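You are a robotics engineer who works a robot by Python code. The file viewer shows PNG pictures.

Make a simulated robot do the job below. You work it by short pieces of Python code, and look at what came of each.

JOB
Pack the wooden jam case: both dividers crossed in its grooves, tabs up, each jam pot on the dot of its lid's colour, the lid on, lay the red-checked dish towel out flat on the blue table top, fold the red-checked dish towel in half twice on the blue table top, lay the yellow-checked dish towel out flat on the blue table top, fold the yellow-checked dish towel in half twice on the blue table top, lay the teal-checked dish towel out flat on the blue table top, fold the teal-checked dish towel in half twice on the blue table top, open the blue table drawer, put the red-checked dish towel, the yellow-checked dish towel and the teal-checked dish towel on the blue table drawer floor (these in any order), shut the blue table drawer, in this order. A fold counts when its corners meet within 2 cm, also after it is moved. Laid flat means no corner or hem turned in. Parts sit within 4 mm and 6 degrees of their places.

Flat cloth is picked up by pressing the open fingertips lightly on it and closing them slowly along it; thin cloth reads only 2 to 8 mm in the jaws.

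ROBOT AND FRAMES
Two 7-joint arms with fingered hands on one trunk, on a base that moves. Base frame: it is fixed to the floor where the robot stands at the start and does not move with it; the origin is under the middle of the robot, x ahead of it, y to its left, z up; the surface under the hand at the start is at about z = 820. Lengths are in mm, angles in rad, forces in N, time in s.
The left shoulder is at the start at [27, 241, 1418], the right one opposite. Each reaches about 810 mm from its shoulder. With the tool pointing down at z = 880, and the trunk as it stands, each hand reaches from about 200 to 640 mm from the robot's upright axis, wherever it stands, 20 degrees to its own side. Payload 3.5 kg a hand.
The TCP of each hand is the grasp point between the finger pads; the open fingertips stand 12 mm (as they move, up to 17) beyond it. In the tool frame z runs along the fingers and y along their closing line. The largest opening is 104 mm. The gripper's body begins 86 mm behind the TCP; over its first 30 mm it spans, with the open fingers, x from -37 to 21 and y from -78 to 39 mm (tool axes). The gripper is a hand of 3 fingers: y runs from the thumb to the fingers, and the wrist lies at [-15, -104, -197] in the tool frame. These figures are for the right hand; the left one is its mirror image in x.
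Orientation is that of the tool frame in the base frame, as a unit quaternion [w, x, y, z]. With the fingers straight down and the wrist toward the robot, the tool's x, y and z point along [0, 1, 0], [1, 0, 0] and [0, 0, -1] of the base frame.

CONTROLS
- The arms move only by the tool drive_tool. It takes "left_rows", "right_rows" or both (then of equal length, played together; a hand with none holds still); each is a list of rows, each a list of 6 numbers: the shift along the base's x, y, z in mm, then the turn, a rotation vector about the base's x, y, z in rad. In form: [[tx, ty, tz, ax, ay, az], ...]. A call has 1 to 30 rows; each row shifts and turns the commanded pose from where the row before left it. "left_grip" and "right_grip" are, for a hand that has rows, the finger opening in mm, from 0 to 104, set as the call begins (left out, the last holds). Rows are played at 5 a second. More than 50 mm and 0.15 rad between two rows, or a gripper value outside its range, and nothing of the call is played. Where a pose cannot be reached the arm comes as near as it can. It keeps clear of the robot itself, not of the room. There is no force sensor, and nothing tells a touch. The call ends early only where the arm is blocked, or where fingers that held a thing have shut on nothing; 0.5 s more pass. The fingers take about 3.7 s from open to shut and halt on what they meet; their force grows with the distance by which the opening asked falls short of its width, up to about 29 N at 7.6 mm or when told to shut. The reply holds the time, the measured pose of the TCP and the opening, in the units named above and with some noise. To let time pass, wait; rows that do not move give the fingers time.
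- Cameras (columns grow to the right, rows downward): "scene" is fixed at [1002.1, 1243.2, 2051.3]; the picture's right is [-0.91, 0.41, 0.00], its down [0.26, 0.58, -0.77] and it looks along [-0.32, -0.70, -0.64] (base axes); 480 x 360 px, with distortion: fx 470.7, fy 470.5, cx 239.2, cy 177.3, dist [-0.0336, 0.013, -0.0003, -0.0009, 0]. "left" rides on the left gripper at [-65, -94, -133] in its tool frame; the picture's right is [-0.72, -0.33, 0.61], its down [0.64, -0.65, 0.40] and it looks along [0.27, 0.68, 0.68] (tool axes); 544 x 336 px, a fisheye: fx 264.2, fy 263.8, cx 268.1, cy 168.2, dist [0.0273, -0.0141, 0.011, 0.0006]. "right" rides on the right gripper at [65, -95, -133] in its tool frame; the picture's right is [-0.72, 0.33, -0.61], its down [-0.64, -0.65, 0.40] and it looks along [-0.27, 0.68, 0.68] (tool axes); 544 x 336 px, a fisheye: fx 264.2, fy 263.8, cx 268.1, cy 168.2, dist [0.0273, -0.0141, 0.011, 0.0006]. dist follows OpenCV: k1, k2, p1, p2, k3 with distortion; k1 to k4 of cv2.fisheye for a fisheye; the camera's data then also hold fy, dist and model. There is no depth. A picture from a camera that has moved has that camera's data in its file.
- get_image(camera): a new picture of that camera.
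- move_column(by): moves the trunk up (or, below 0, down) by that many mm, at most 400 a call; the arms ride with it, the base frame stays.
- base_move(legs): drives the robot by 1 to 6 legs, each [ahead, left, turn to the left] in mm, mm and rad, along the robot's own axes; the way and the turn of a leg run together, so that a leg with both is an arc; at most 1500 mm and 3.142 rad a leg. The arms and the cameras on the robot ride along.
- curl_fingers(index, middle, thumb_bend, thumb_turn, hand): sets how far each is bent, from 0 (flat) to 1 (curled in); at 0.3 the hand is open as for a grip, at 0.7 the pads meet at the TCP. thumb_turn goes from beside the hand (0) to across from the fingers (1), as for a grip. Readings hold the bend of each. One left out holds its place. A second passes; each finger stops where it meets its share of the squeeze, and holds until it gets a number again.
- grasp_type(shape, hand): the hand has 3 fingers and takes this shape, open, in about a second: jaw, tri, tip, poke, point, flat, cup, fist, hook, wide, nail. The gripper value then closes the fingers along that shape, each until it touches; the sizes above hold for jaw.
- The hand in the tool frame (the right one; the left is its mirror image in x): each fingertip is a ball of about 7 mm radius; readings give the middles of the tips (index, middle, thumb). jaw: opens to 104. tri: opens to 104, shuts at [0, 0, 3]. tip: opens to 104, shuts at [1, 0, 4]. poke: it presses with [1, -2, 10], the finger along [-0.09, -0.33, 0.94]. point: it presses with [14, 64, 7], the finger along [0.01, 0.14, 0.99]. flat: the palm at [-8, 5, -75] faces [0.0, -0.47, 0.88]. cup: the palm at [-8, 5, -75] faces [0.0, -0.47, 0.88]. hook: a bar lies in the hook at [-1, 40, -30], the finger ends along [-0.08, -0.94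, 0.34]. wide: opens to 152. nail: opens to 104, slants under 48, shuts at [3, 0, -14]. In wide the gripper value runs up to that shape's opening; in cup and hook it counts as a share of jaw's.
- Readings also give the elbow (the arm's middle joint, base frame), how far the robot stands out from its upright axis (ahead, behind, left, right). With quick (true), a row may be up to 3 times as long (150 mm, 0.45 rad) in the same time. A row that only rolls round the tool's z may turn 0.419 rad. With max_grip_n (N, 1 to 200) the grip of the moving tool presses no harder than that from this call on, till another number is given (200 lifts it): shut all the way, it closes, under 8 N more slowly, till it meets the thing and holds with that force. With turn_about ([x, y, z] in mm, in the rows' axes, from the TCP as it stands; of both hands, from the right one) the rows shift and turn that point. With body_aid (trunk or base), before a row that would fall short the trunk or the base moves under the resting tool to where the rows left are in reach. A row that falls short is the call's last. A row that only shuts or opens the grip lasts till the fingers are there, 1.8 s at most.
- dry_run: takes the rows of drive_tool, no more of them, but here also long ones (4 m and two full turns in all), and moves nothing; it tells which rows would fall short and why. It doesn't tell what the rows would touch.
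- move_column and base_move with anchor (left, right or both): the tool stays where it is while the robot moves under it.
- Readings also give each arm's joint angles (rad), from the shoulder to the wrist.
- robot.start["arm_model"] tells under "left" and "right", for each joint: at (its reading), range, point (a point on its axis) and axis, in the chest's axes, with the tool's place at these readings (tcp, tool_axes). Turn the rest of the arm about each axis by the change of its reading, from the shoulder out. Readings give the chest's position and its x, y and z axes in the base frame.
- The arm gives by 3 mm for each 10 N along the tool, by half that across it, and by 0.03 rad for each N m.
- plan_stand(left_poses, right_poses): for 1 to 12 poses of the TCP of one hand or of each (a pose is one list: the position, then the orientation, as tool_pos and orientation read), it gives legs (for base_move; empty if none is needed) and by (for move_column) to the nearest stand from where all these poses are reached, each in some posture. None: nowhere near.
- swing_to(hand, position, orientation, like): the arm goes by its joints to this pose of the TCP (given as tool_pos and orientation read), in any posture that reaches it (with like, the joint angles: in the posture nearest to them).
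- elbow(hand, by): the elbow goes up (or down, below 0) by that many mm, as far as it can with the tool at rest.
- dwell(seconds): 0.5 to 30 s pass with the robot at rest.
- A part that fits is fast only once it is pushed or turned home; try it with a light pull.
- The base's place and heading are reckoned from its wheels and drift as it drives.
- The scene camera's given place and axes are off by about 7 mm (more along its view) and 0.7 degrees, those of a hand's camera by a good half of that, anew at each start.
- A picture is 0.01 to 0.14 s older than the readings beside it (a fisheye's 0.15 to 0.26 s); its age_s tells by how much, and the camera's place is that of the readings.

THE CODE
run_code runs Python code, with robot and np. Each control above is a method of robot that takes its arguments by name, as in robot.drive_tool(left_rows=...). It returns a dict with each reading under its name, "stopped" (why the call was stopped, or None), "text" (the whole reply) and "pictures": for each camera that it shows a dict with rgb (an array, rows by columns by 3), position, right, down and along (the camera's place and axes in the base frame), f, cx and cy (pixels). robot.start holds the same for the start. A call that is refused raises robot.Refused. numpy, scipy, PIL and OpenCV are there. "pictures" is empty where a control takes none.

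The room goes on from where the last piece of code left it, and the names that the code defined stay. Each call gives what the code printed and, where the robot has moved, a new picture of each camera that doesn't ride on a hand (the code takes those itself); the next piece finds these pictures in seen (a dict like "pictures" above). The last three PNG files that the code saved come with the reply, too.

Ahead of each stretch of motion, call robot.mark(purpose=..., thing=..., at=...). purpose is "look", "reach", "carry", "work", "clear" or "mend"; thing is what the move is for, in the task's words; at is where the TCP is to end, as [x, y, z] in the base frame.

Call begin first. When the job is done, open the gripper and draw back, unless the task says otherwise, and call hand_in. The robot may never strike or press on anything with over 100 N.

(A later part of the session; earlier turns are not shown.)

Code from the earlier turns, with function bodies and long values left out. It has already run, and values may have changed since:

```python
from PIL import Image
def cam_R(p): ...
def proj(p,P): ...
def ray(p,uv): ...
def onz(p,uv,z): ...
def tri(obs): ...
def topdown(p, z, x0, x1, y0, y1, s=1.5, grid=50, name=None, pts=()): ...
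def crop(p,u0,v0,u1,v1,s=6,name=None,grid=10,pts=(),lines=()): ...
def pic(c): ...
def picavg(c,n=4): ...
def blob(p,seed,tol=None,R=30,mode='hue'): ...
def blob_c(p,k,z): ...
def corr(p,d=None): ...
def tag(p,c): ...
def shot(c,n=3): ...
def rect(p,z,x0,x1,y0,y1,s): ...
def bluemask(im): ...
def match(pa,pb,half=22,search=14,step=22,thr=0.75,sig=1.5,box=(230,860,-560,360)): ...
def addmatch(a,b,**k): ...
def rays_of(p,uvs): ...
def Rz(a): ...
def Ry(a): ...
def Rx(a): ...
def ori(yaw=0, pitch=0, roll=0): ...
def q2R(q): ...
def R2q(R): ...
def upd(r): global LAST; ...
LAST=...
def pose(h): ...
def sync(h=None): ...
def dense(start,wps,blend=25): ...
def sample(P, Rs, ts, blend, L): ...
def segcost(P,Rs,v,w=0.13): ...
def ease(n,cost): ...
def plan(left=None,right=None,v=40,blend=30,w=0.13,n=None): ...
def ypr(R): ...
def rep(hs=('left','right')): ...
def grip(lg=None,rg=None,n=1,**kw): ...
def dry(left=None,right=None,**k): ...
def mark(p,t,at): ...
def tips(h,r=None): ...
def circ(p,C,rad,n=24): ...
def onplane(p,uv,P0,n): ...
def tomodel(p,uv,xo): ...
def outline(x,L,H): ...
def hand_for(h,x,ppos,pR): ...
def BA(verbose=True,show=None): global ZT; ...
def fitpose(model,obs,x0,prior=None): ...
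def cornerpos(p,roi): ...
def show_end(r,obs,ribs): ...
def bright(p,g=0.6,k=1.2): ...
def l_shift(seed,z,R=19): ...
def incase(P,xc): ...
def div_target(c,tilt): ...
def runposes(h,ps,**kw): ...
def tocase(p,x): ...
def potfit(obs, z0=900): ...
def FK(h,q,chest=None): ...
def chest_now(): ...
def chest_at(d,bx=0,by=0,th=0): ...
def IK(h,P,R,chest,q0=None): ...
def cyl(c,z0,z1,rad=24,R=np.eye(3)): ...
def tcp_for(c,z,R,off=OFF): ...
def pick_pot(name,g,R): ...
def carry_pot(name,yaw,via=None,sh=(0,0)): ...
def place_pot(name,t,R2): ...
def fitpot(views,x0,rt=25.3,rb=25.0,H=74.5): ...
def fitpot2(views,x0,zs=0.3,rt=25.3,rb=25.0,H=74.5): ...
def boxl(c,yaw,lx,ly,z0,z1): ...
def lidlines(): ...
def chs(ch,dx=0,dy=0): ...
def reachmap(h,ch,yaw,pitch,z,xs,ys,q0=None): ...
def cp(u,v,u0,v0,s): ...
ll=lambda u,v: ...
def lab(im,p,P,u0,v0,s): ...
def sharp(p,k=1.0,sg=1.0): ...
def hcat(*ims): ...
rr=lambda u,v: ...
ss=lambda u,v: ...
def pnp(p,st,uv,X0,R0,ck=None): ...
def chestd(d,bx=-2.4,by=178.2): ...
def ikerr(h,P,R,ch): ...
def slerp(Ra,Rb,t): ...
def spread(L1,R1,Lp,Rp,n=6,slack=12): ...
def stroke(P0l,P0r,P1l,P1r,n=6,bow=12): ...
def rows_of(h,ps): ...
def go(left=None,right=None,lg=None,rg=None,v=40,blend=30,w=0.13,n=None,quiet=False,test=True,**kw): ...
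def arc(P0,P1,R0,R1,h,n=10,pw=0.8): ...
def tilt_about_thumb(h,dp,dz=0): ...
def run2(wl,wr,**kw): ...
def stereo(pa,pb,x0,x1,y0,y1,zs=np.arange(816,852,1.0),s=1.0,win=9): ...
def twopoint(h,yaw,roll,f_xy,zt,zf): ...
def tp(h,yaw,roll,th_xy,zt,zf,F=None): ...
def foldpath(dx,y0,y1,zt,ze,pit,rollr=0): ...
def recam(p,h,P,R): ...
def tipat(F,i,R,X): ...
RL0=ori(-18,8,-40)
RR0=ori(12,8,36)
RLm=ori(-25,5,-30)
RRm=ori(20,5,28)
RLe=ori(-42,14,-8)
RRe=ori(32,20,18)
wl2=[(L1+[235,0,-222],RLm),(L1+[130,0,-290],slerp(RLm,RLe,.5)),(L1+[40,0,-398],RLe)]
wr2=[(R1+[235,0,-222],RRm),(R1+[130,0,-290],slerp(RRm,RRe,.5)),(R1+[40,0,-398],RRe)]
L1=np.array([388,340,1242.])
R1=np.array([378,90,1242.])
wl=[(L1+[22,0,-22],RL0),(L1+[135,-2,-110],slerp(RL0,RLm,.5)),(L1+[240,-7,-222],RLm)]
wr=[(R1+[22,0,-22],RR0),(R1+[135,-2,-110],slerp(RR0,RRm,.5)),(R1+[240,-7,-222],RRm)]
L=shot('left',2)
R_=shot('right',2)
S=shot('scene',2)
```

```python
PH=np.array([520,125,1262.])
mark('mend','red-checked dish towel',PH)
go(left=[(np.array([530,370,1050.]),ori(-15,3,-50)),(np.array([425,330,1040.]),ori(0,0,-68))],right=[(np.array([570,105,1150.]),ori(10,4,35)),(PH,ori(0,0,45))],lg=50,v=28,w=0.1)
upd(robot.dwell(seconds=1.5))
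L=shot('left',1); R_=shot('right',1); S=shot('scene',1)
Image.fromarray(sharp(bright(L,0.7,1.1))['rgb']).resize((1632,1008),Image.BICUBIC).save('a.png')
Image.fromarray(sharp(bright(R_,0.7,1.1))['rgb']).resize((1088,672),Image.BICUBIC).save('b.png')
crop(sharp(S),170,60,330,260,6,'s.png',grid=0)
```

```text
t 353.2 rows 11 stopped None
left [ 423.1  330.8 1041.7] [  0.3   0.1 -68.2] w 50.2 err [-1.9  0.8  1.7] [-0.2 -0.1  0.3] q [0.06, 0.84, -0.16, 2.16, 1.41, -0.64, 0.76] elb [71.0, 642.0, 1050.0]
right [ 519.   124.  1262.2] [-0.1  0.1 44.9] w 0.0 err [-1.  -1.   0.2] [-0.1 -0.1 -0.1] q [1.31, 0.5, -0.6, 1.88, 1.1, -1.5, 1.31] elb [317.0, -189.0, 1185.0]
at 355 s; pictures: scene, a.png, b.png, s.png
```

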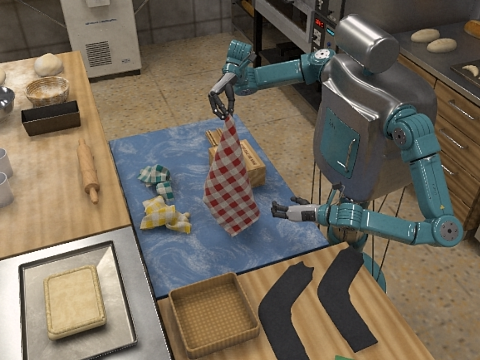

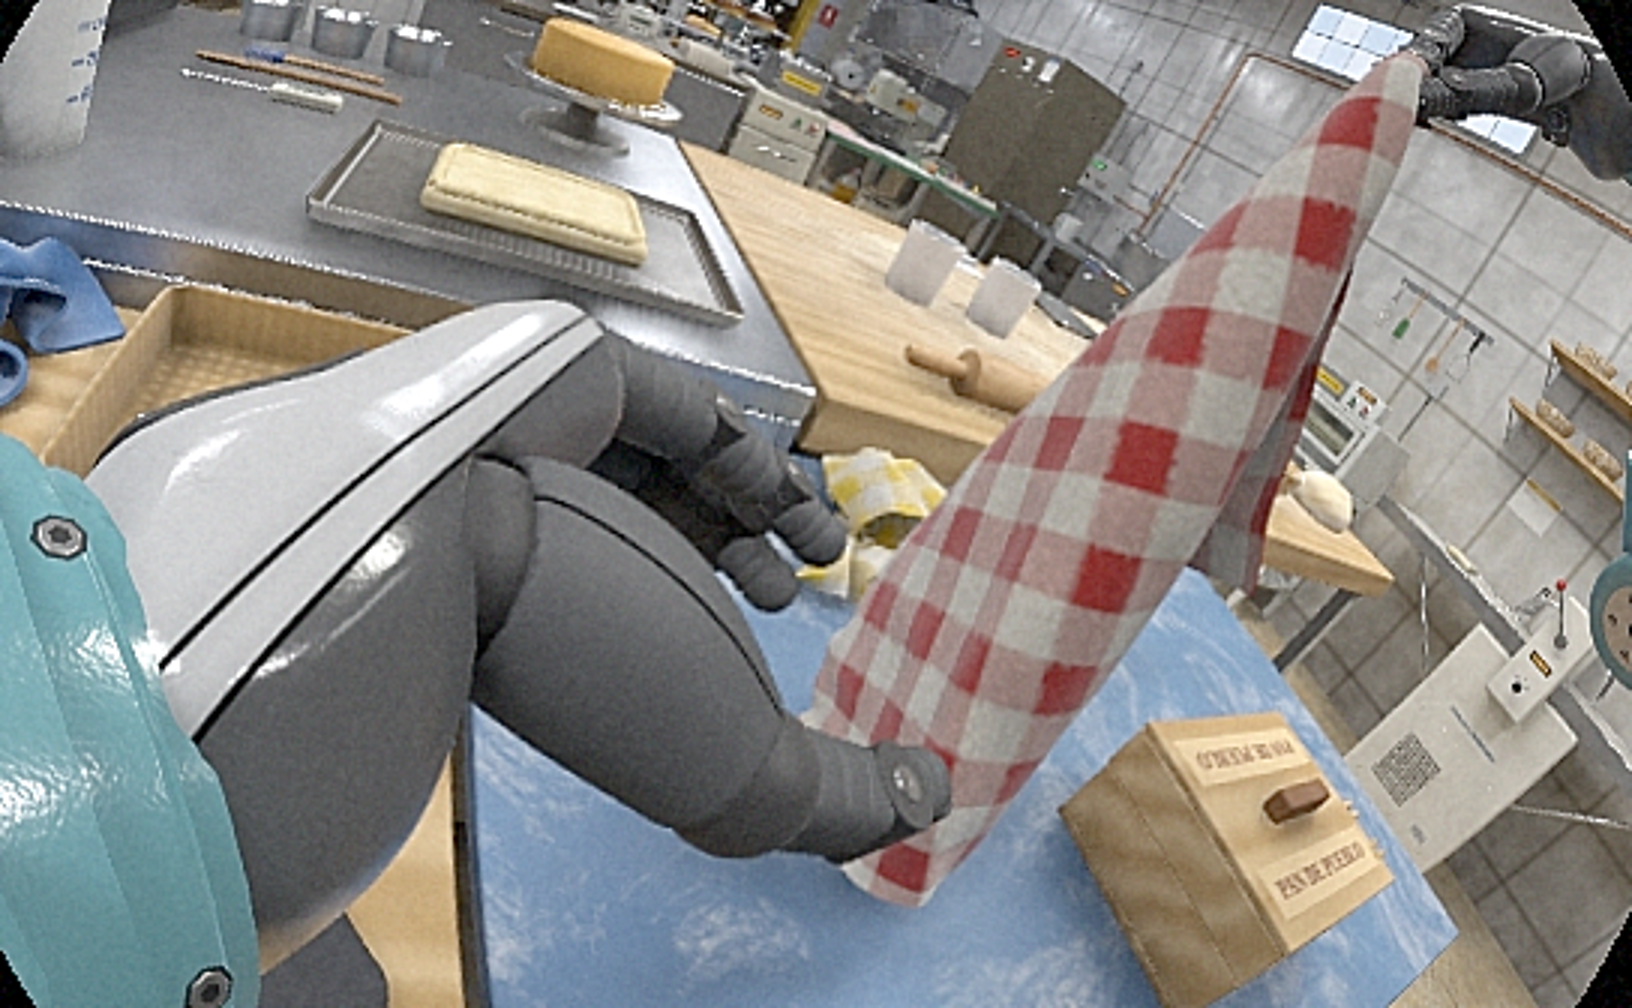

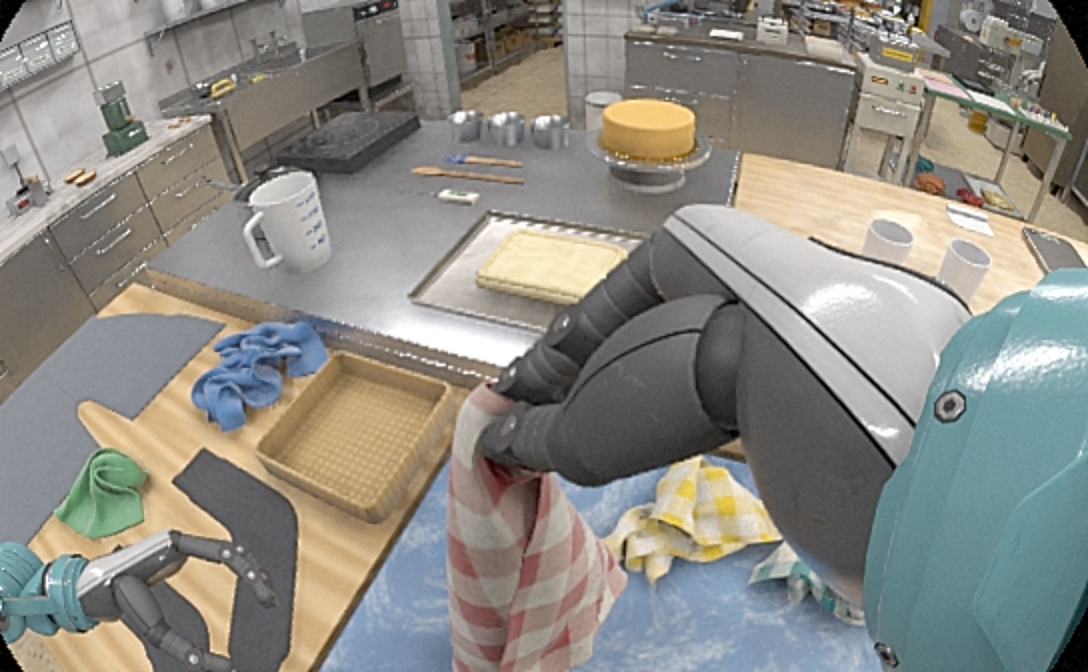

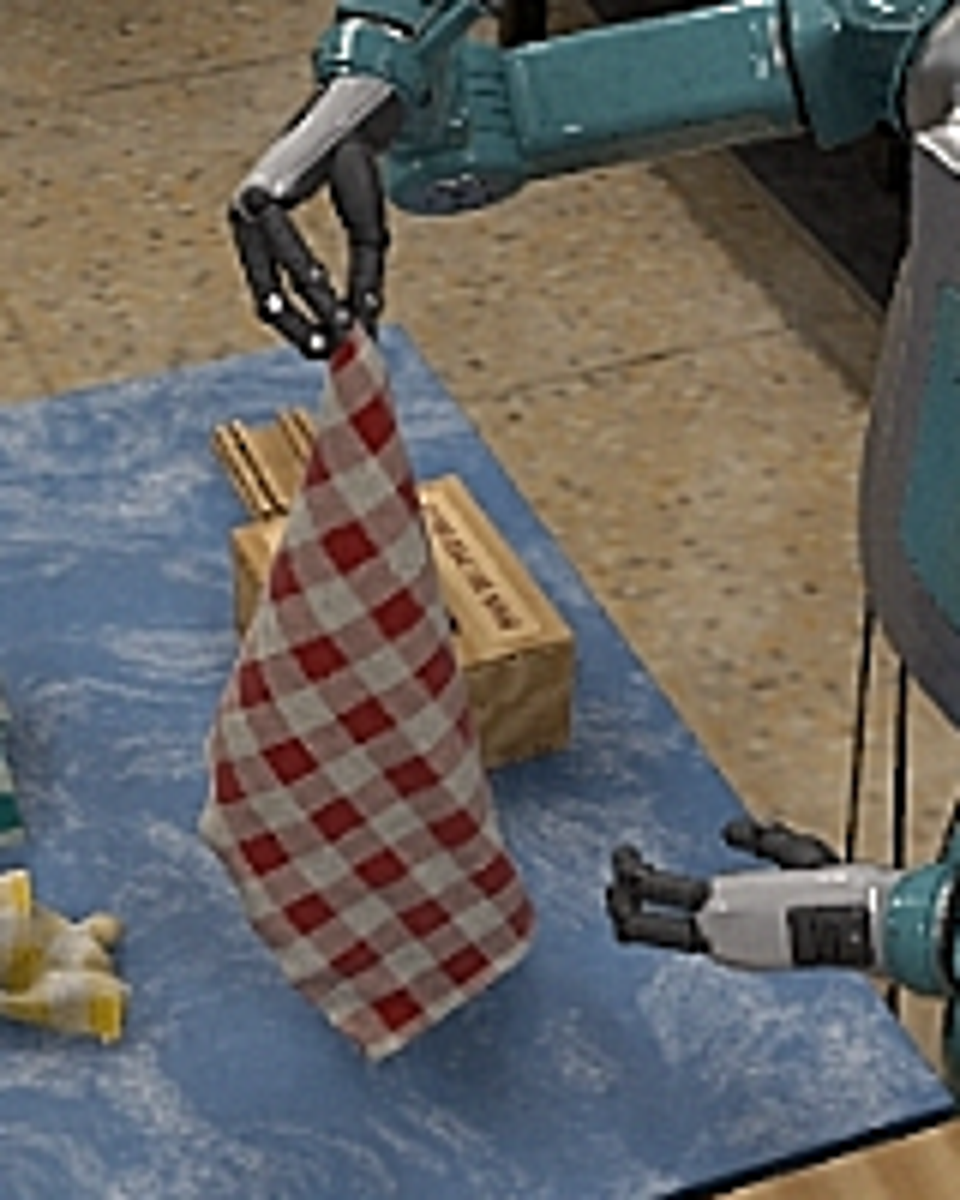

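```python
L=shot('left',2); R_=shot('right',2); S=shot('scene',2)
crop(sharp(bright(L,0.6,1.1)),370,60,480,215,8,'a.png',grid=10)
crop(sharp(bright(R_,0.7,1.1)),200,170,340,336,7,'b.png',grid=10)
o=np.array(L['position']); v=ray(L,(416.5,197)); 
for t in range(300,520,30): X=o+v*t; print(t,X.round(0),np.linalg.norm(X-[519,124,1262]).round(0),proj(S,X).round(0),proj(R_,X).round(0))
print([l for l in LAST['text'].split('\n') if 'allow' in l])
ch=chest_now()
for yw in (-40,-60,-80,-100):
    print(yw,[ikerr('right',(540,170,1262),ori(yw,0,rl),ch) for rl in (15,30,45,60)])
```

```text
300 [ 432.  157. 1064.] 219.0 [258. 166.] [221. 359.]
330 [ 442.  130. 1056.] 220.0 [252. 164.] [246. 360.]
360 [ 452.  103. 1048.] 225.0 [246. 162.] [270. 360.]
390 [ 462.   76. 1040.] 234.0 [240. 160.] [293. 360.]
420 [ 472.   48. 1032.] 247.0 [234. 158.] [316. 359.]
450 [ 482.   21. 1024.] 262.0 [228. 156.] [337. 357.]
480 [ 492.   -6. 1016.] 279.0 [223. 155.] [356. 355.]
510 [ 502.  -33. 1008.] 299.0 [218. 153.] [375. 352.]
[]
-40 [0, 0, 0, 0]
-60 [0, 0, 0, 0]
-80 [0, 0, 0, 20]
-100 [16, 0, 14, 49]
at 359 s; pictures: a.png, b.png
```

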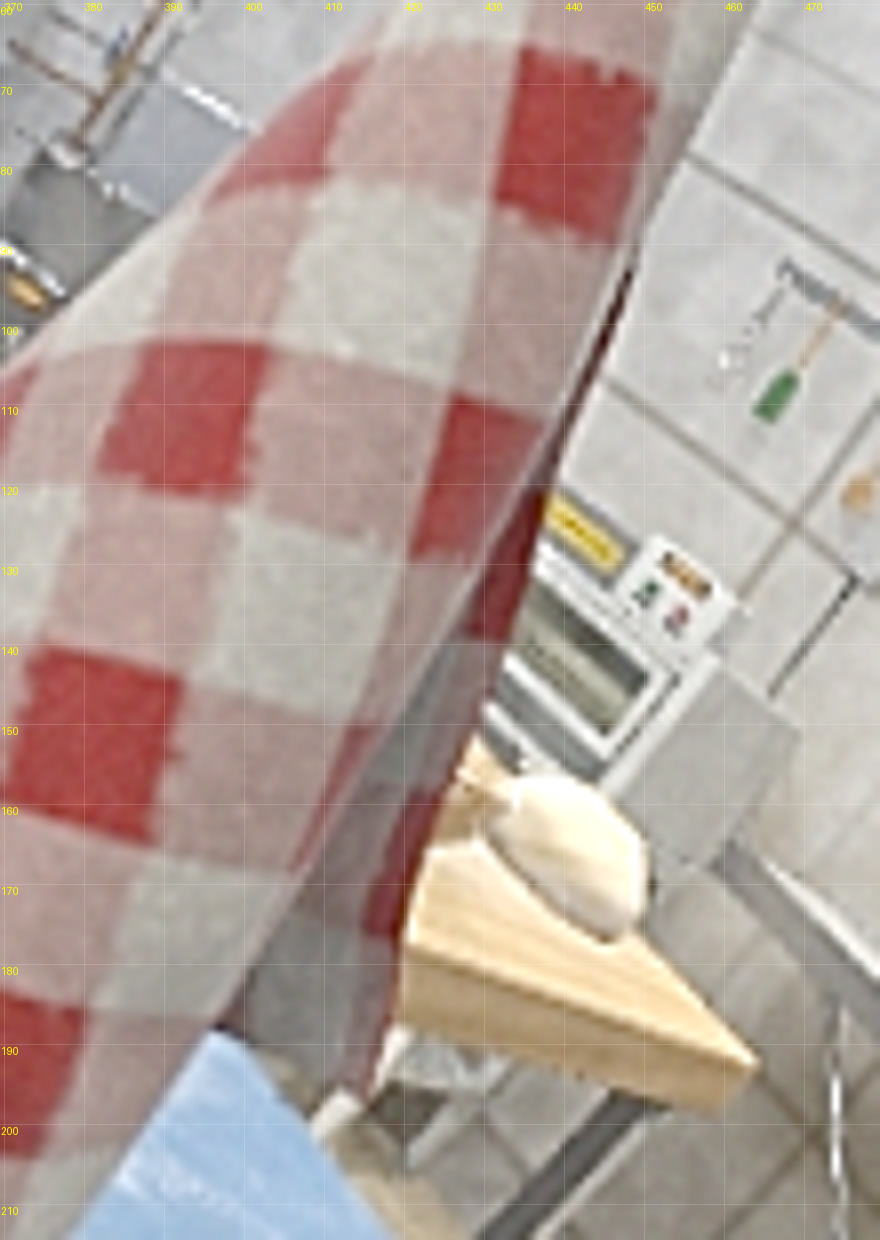

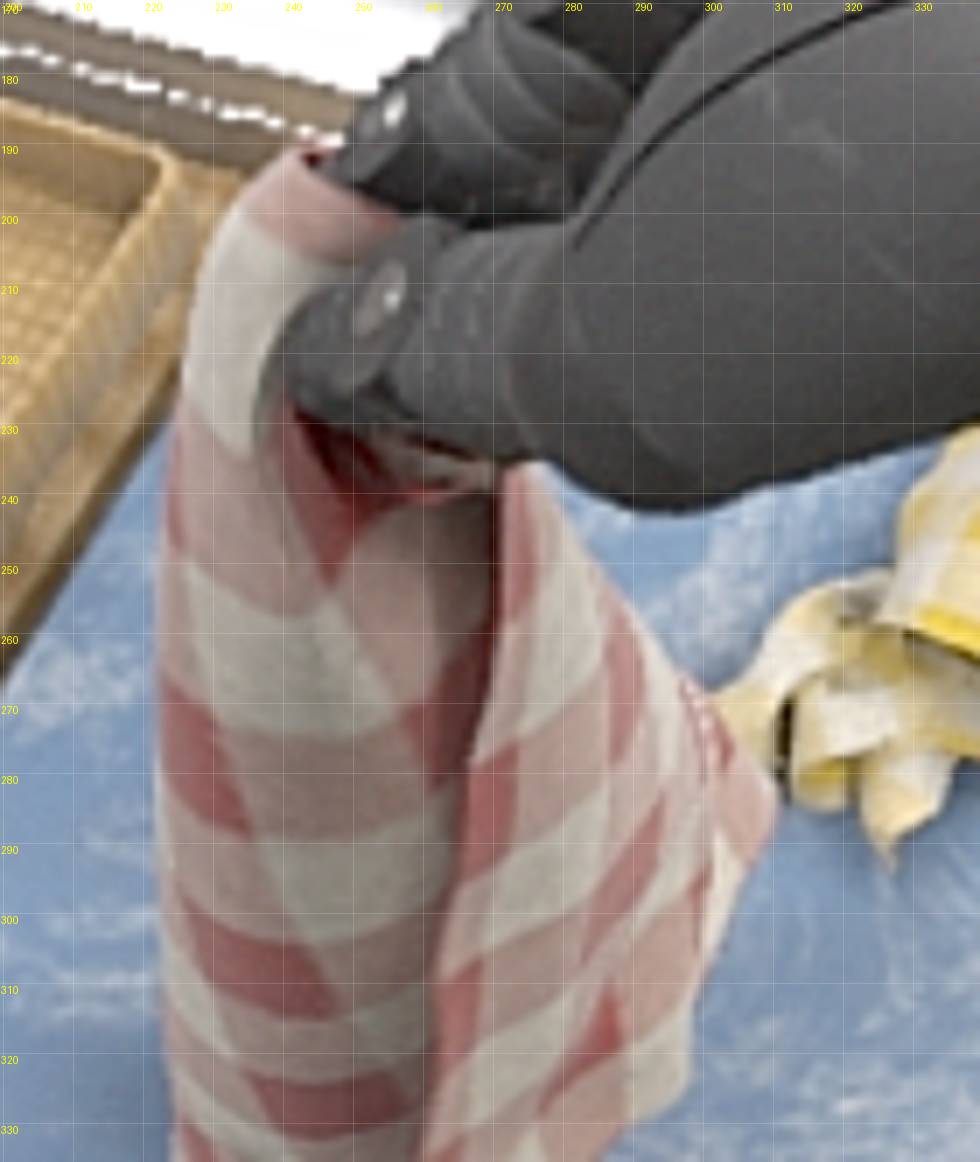

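```python
mark('reach','red-checked dish towel',[448,352,1070])
go(left=[(np.array([448,352,1070.]),ori(23,0,-70))],right=[(np.array([560,205,1262.]),ori(-32,0,45))],lg=38,v=14,w=0.07)
upd(robot.dwell(seconds=1.5))
L=shot('left',1); R_=shot('right',1); S=shot('scene',1)
Image.fromarray(sharp(bright(L,0.7,1.1))['rgb']).resize((1632,1008),Image.BICUBIC).save('a.png')
crop(sharp(bright(R_,0.7,1.1)),180,170,340,336,6,'b.png',grid=10)
crop(sharp(S),170,100,300,260,7,'s.png',grid=0)
```

```text
t 362.0 rows 10 stopped None
left [ 446.5  352.8 1070.9] [ 23.1  -0.2 -70.2] w 38.2 err [-1.5  0.8  0.9] [-0.3  0.1  0.1] q [-0.04, 0.57, 0.0, 2.38, 0.71, -0.82, 1.33] elb [44.0, 584.0, 1001.0]
right [ 559.2  203.9 1262.1] [-32.1   0.   44.7] w 0.0 err [-0.8 -1.1  0.1] [-0.3  0.1 -0.1] q [1.53, 0.2, -0.95, 1.77, 0.6, -1.74, 1.97] elb [352.0, -95.0, 1233.0]
at 364 s; pictures: scene, a.png, b.png, s.png
```

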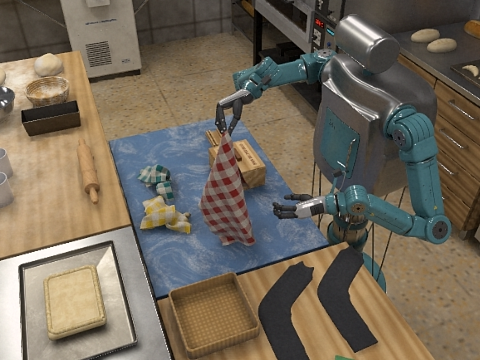

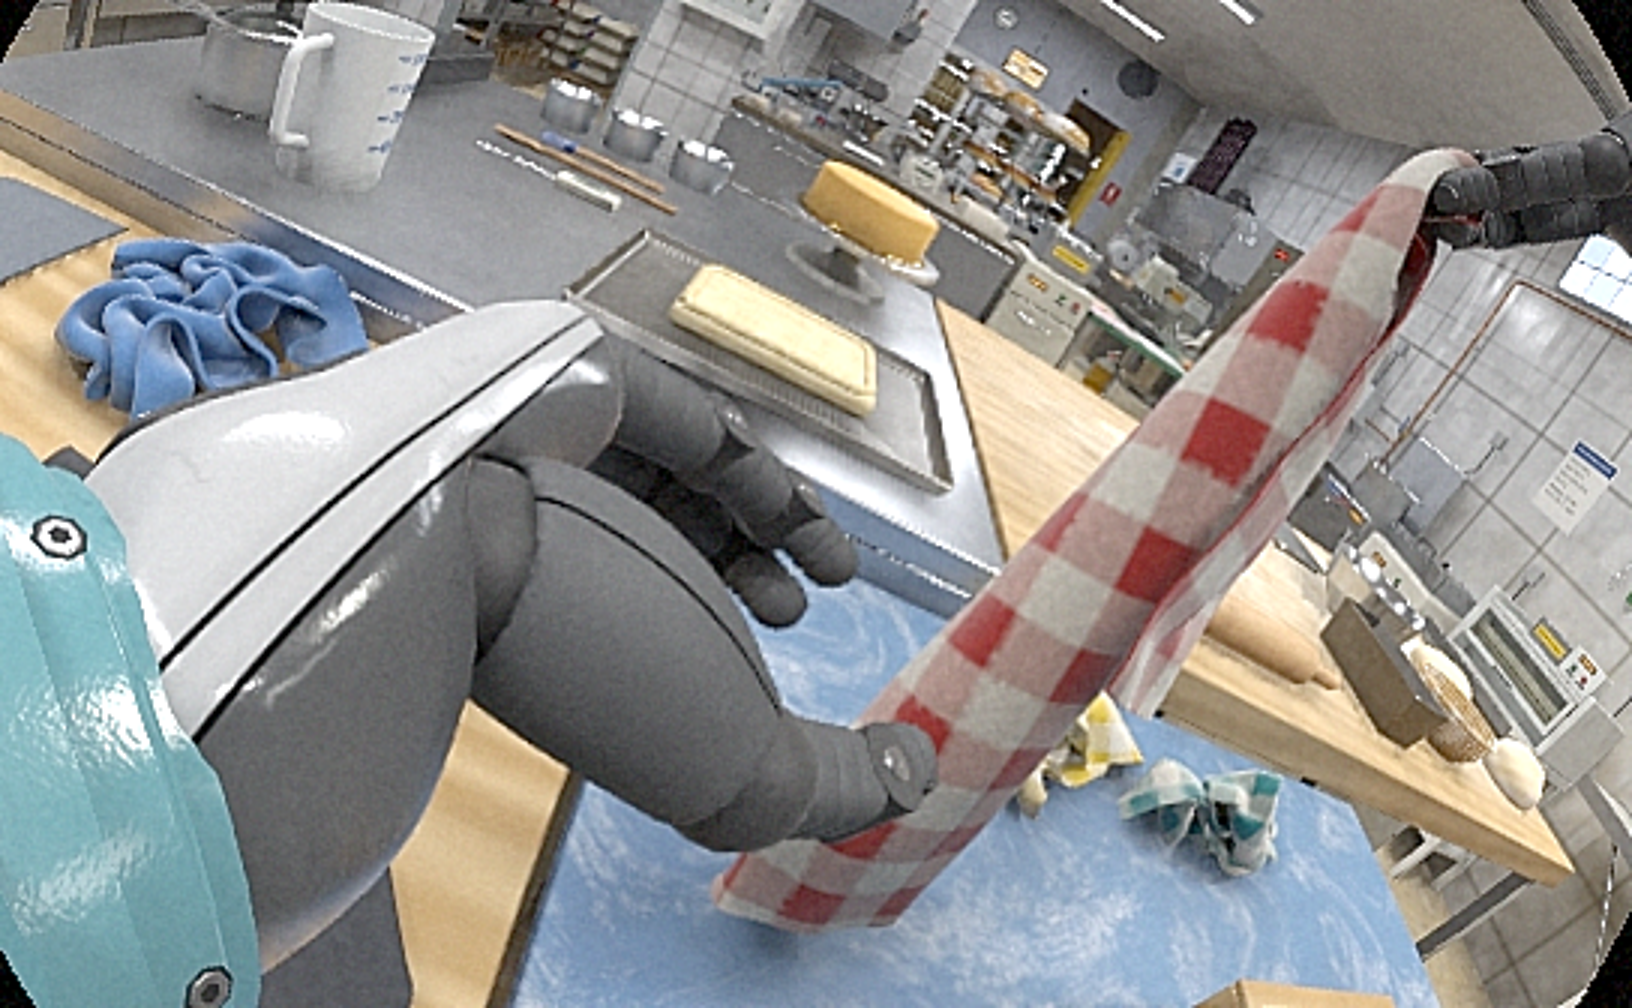

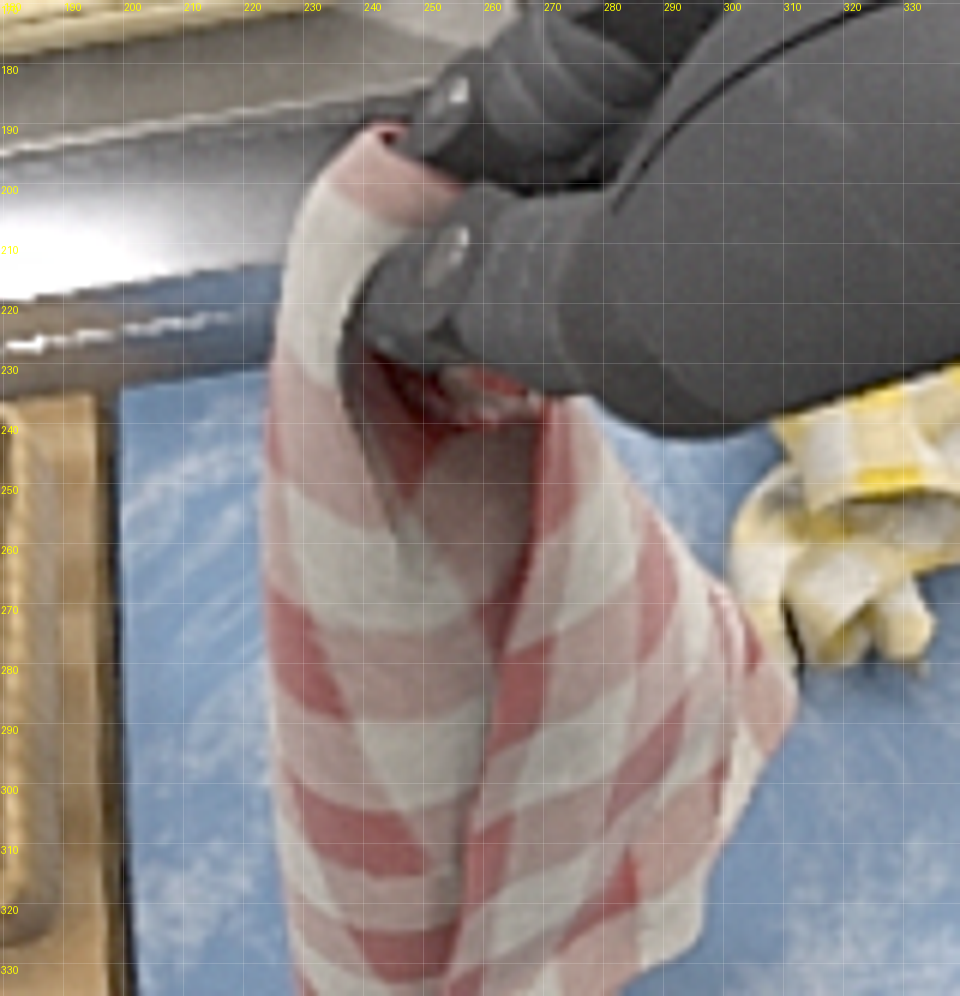

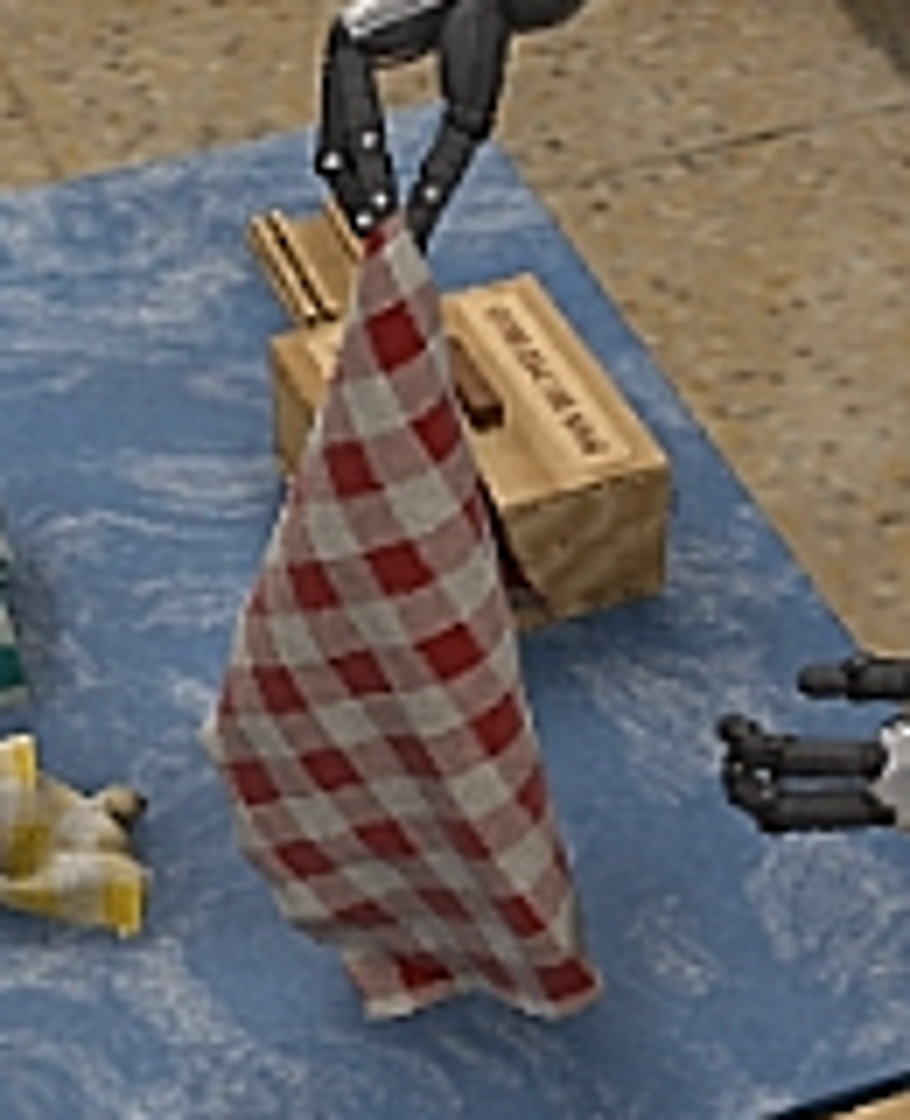

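```python
L=shot('left',1); S=shot('scene',1); R_=shot('right',1)
crop(sharp(bright(L,0.6,1.1)),330,150,440,260,10,'a.png',grid=10)
crop(sharp(bright(S,0.6,1.1)),225,150,265,205,22,'s.png',grid=10)
```

```text
at 366 s; pictures: a.png, s.png
```

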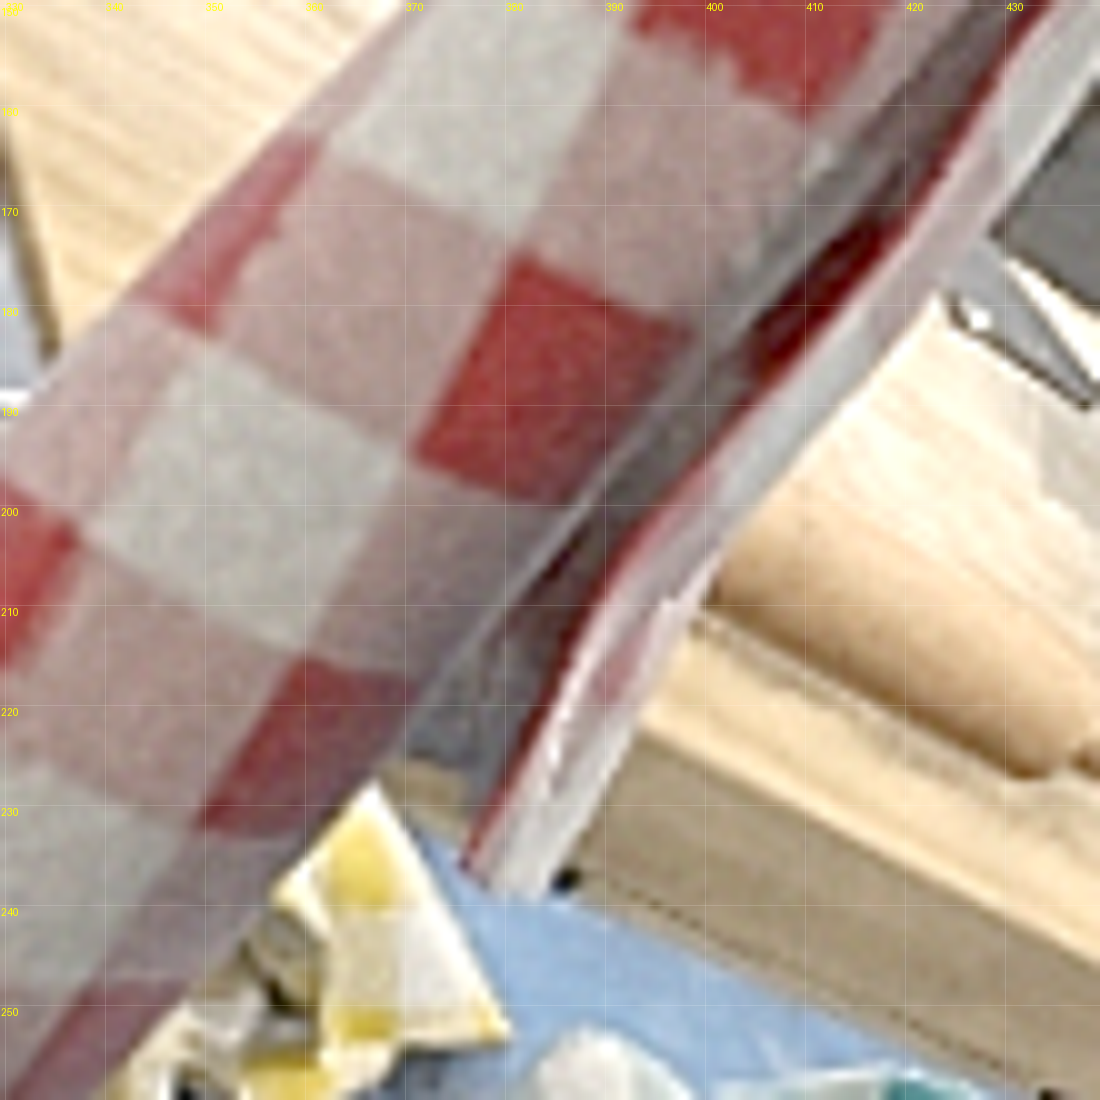

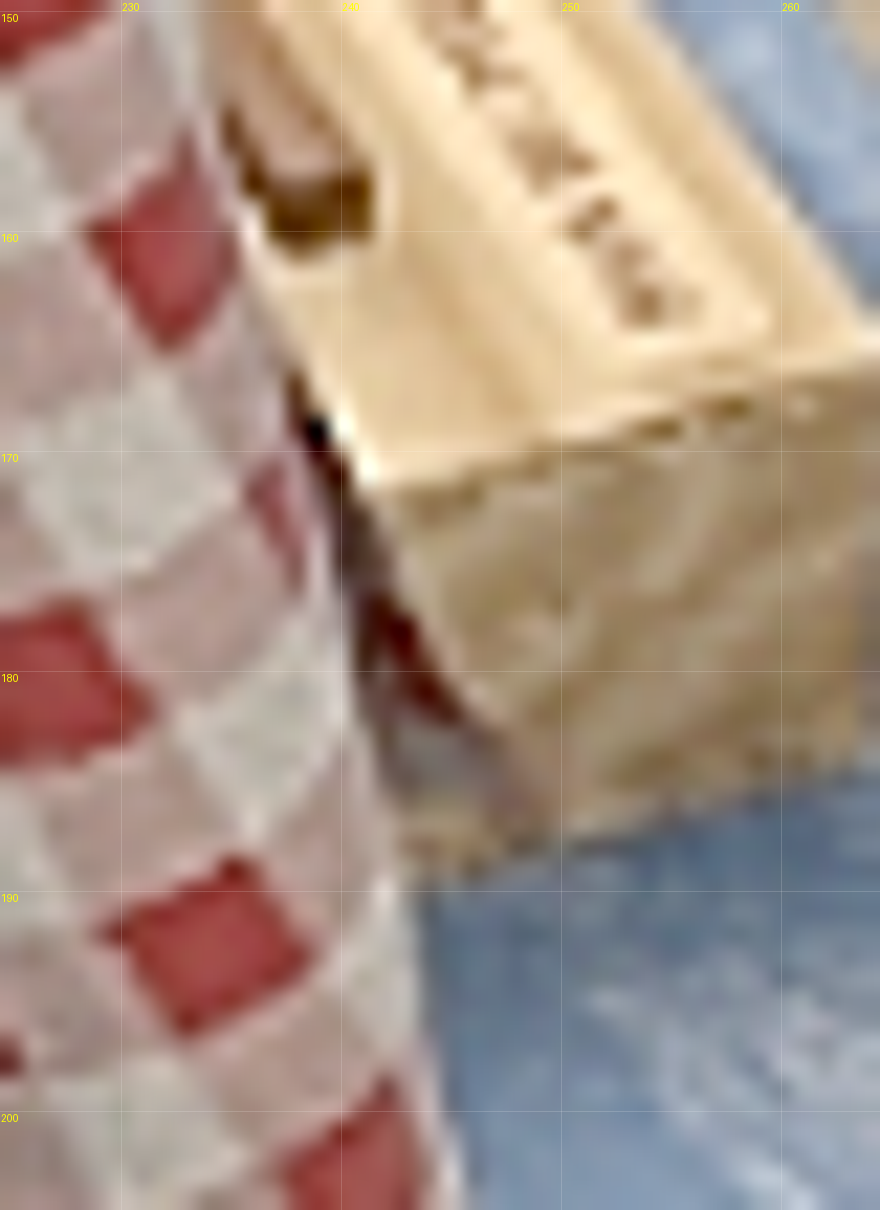

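```python
C,r=tri([(L,(375.5,236)),(S,(249.5,187))]); print(C,r)
print(tri([(L,(386,215)),(S,(245.7,182.3))]))
print(np.array(L['position']).round(0), ray(L,(375.5,236)).round(2))
o=np.array(S['position']); 
for uv in ((242.3,186.5),):
    v=ray(S,uv); t0=(C-o)@v; h=np.linalg.norm(o+v*t0-C); print(h,[(o+v*(t0+s*np.sqrt(max(33**2-h*h,0)))).round(0) for s in (1,-1)],[proj(L,o+v*(t0+s*np.sqrt(max(33**2-h*h,0)))).round(0) for s in (1,-1)])
# drape pattern corners
for a,b in (((371,195),(238.5,193)),((380,175),(235.5,188.5)),((360,215.5),(242,199)),((350,182),(228.7,192))):
    print(tri([(L,a),(S,b)]))
print(proj(R_,C))
```

```text
[ 496.4  227.3 1049.4] [[-1.4, 0.2], [-0.0, -0.4]]
(array([ 508.9,  224.7, 1070.5]), [[-0.2, 0.0], [-0.0, -0.1]])
[ 323.  410. 1171.] [ 0.62 -0.66 -0.43]
23.299494833698617 [array([ 510.,  201., 1034.]), array([ 525.,  233., 1065.])] [array([378., 242.]), array([372., 206.])]
(array([ 541.9,  238.7, 1061.1]), [[-8.9, 1.6], [-0.3, -3.1]])
(array([ 552. ,  239.2, 1083.5]), [[-8.2, 1.5], [-0.2, -3.0]])
(array([ 531.4,  240.8, 1036. ]), [[-11.0, 1.9], [-0.6, -3.8]])
(array([ 574.2,  238.9, 1058.4]), [[3.5, -0.8], [0.2, 1.4]])
[264.76694376 357.50122462]
at 366 s; pictures: none, as the robot has not moved
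```

```python
Rg=ori(34,-14,-64); print(Rg.T.round(2))
T=np.array([509,214,1055.])-Rg[:,1]*3
mark('reach','red-checked dish towel',T)
go(left=[(T-Rg[:,2]*48,Rg)],lg=28,v=22)
L=shot('left',1); S=shot('scene',1)
crop(sharp(bright(L,0.6,1.1)),230,130,400,280,8,'a.png',grid=10,pts=[C,T])
crop(sharp(bright(S,0.6,1.1)),225,150,285,215,18,'s.png',grid=10,pts=[C,T])
```

```text
[[-0.43  0.24 -0.87]
 [ 0.8   0.54 -0.24]
 [ 0.41 -0.8  -0.43]]
t 367.4 rows 7 stopped None
left [ 485.4  251.8 1077.4] [ 34.  -13.9 -64.3] w 30.7 err [-1.3  0.8  1.3] [-0.1 -0.3  0. ] q [0.35, 0.22, -0.39, 2.33, 0.18, -1.4, 1.72] elb [153.0, 477.0, 976.0]
at 367 s; pictures: scene, a.png, s.png
```

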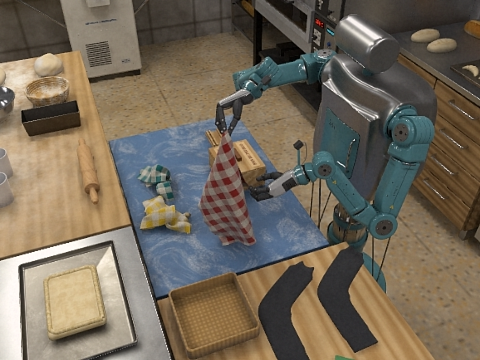

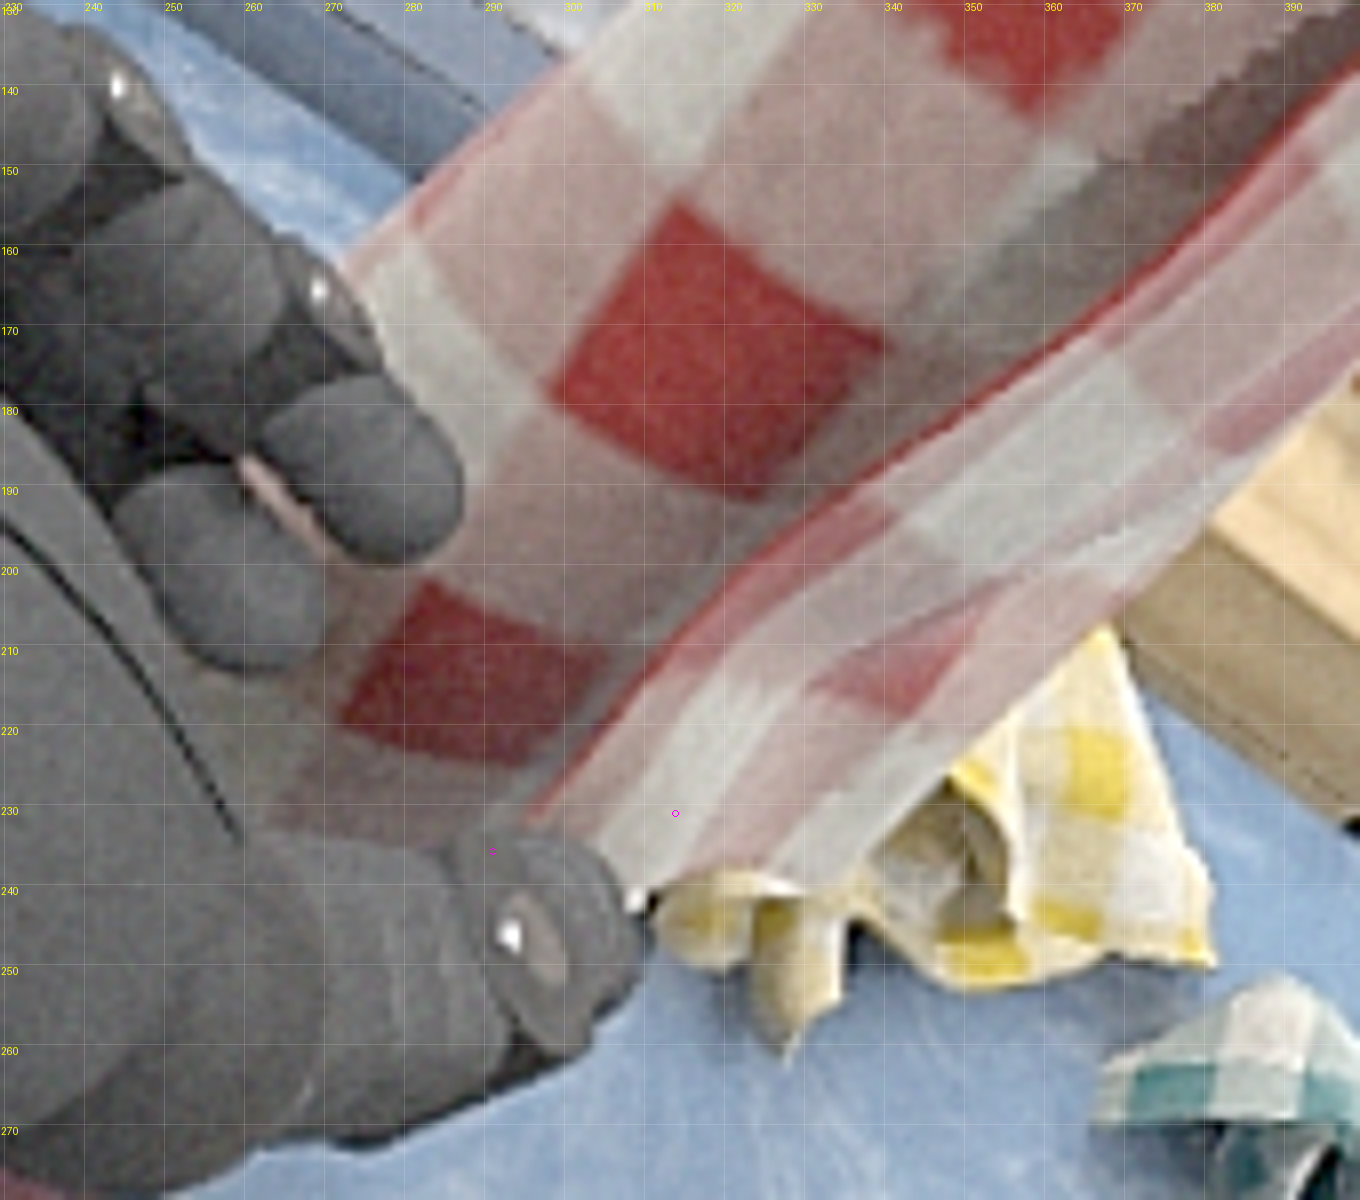

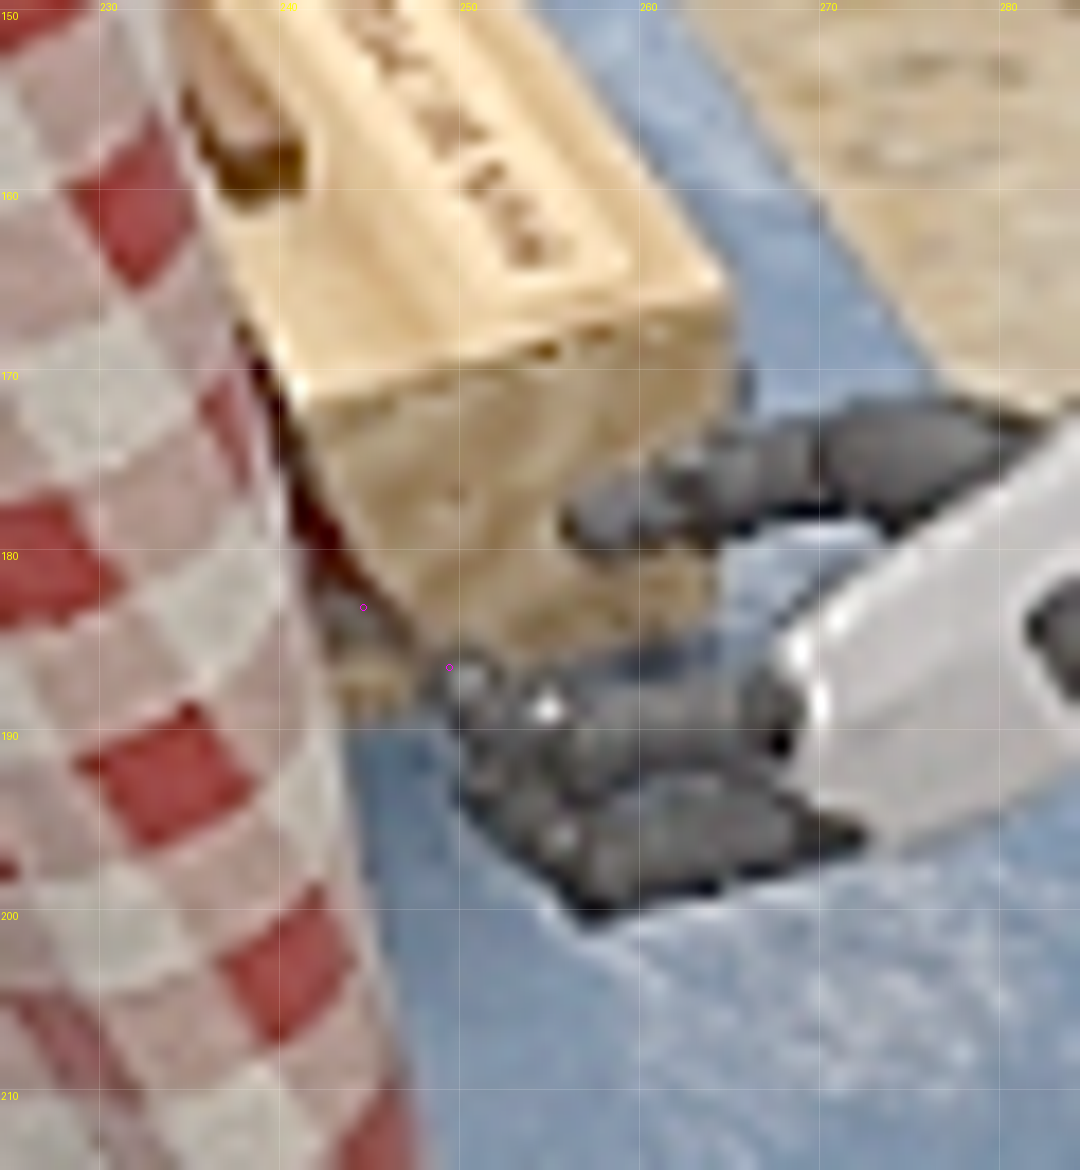

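```python
go(left=[(T+Rg[:,2]*1-Rg[:,0]*2,Rg)],v=14)
L0=shot('left',1)
grip(lg=0,n=1,max_grip_n=26)
L=shot('left',1); S=shot('scene',2)
hcat(crop(sharp(bright(L0,0.7,1.1)),214,130,394,290,4,grid=0),crop(sharp(bright(L,0.7,1.1)),214,130,394,290,4,grid=0)).save('a.png')
crop(sharp(bright(S,0.6,1.1)),215,150,285,215,16,'s.png',grid=0)
print(LAST['left_fingertips'],LAST['left_gripper_width'])
```

```text
t 369.0 rows 5 stopped None
left [ 506.7  211.6 1058.1] [ 34.1 -14.  -64. ] w 30.7 err [-1.2  0.5  1.1] [0. 0. 0.] q [0.45, 0.23, -0.57, 2.18, 0.09, -1.32, 1.87] elb [176.0, 476.0, 986.0]
t 371.7 stopped None [('left', 0.0, [506.5, 211.7, 1058.0])]
[[-6.8, 0.5, 3.3], [10.5, 0.1, 4.3], [1.8, -9.8, 2.7]] 0.0
at 372 s; pictures: scene, a.png, s.png
```

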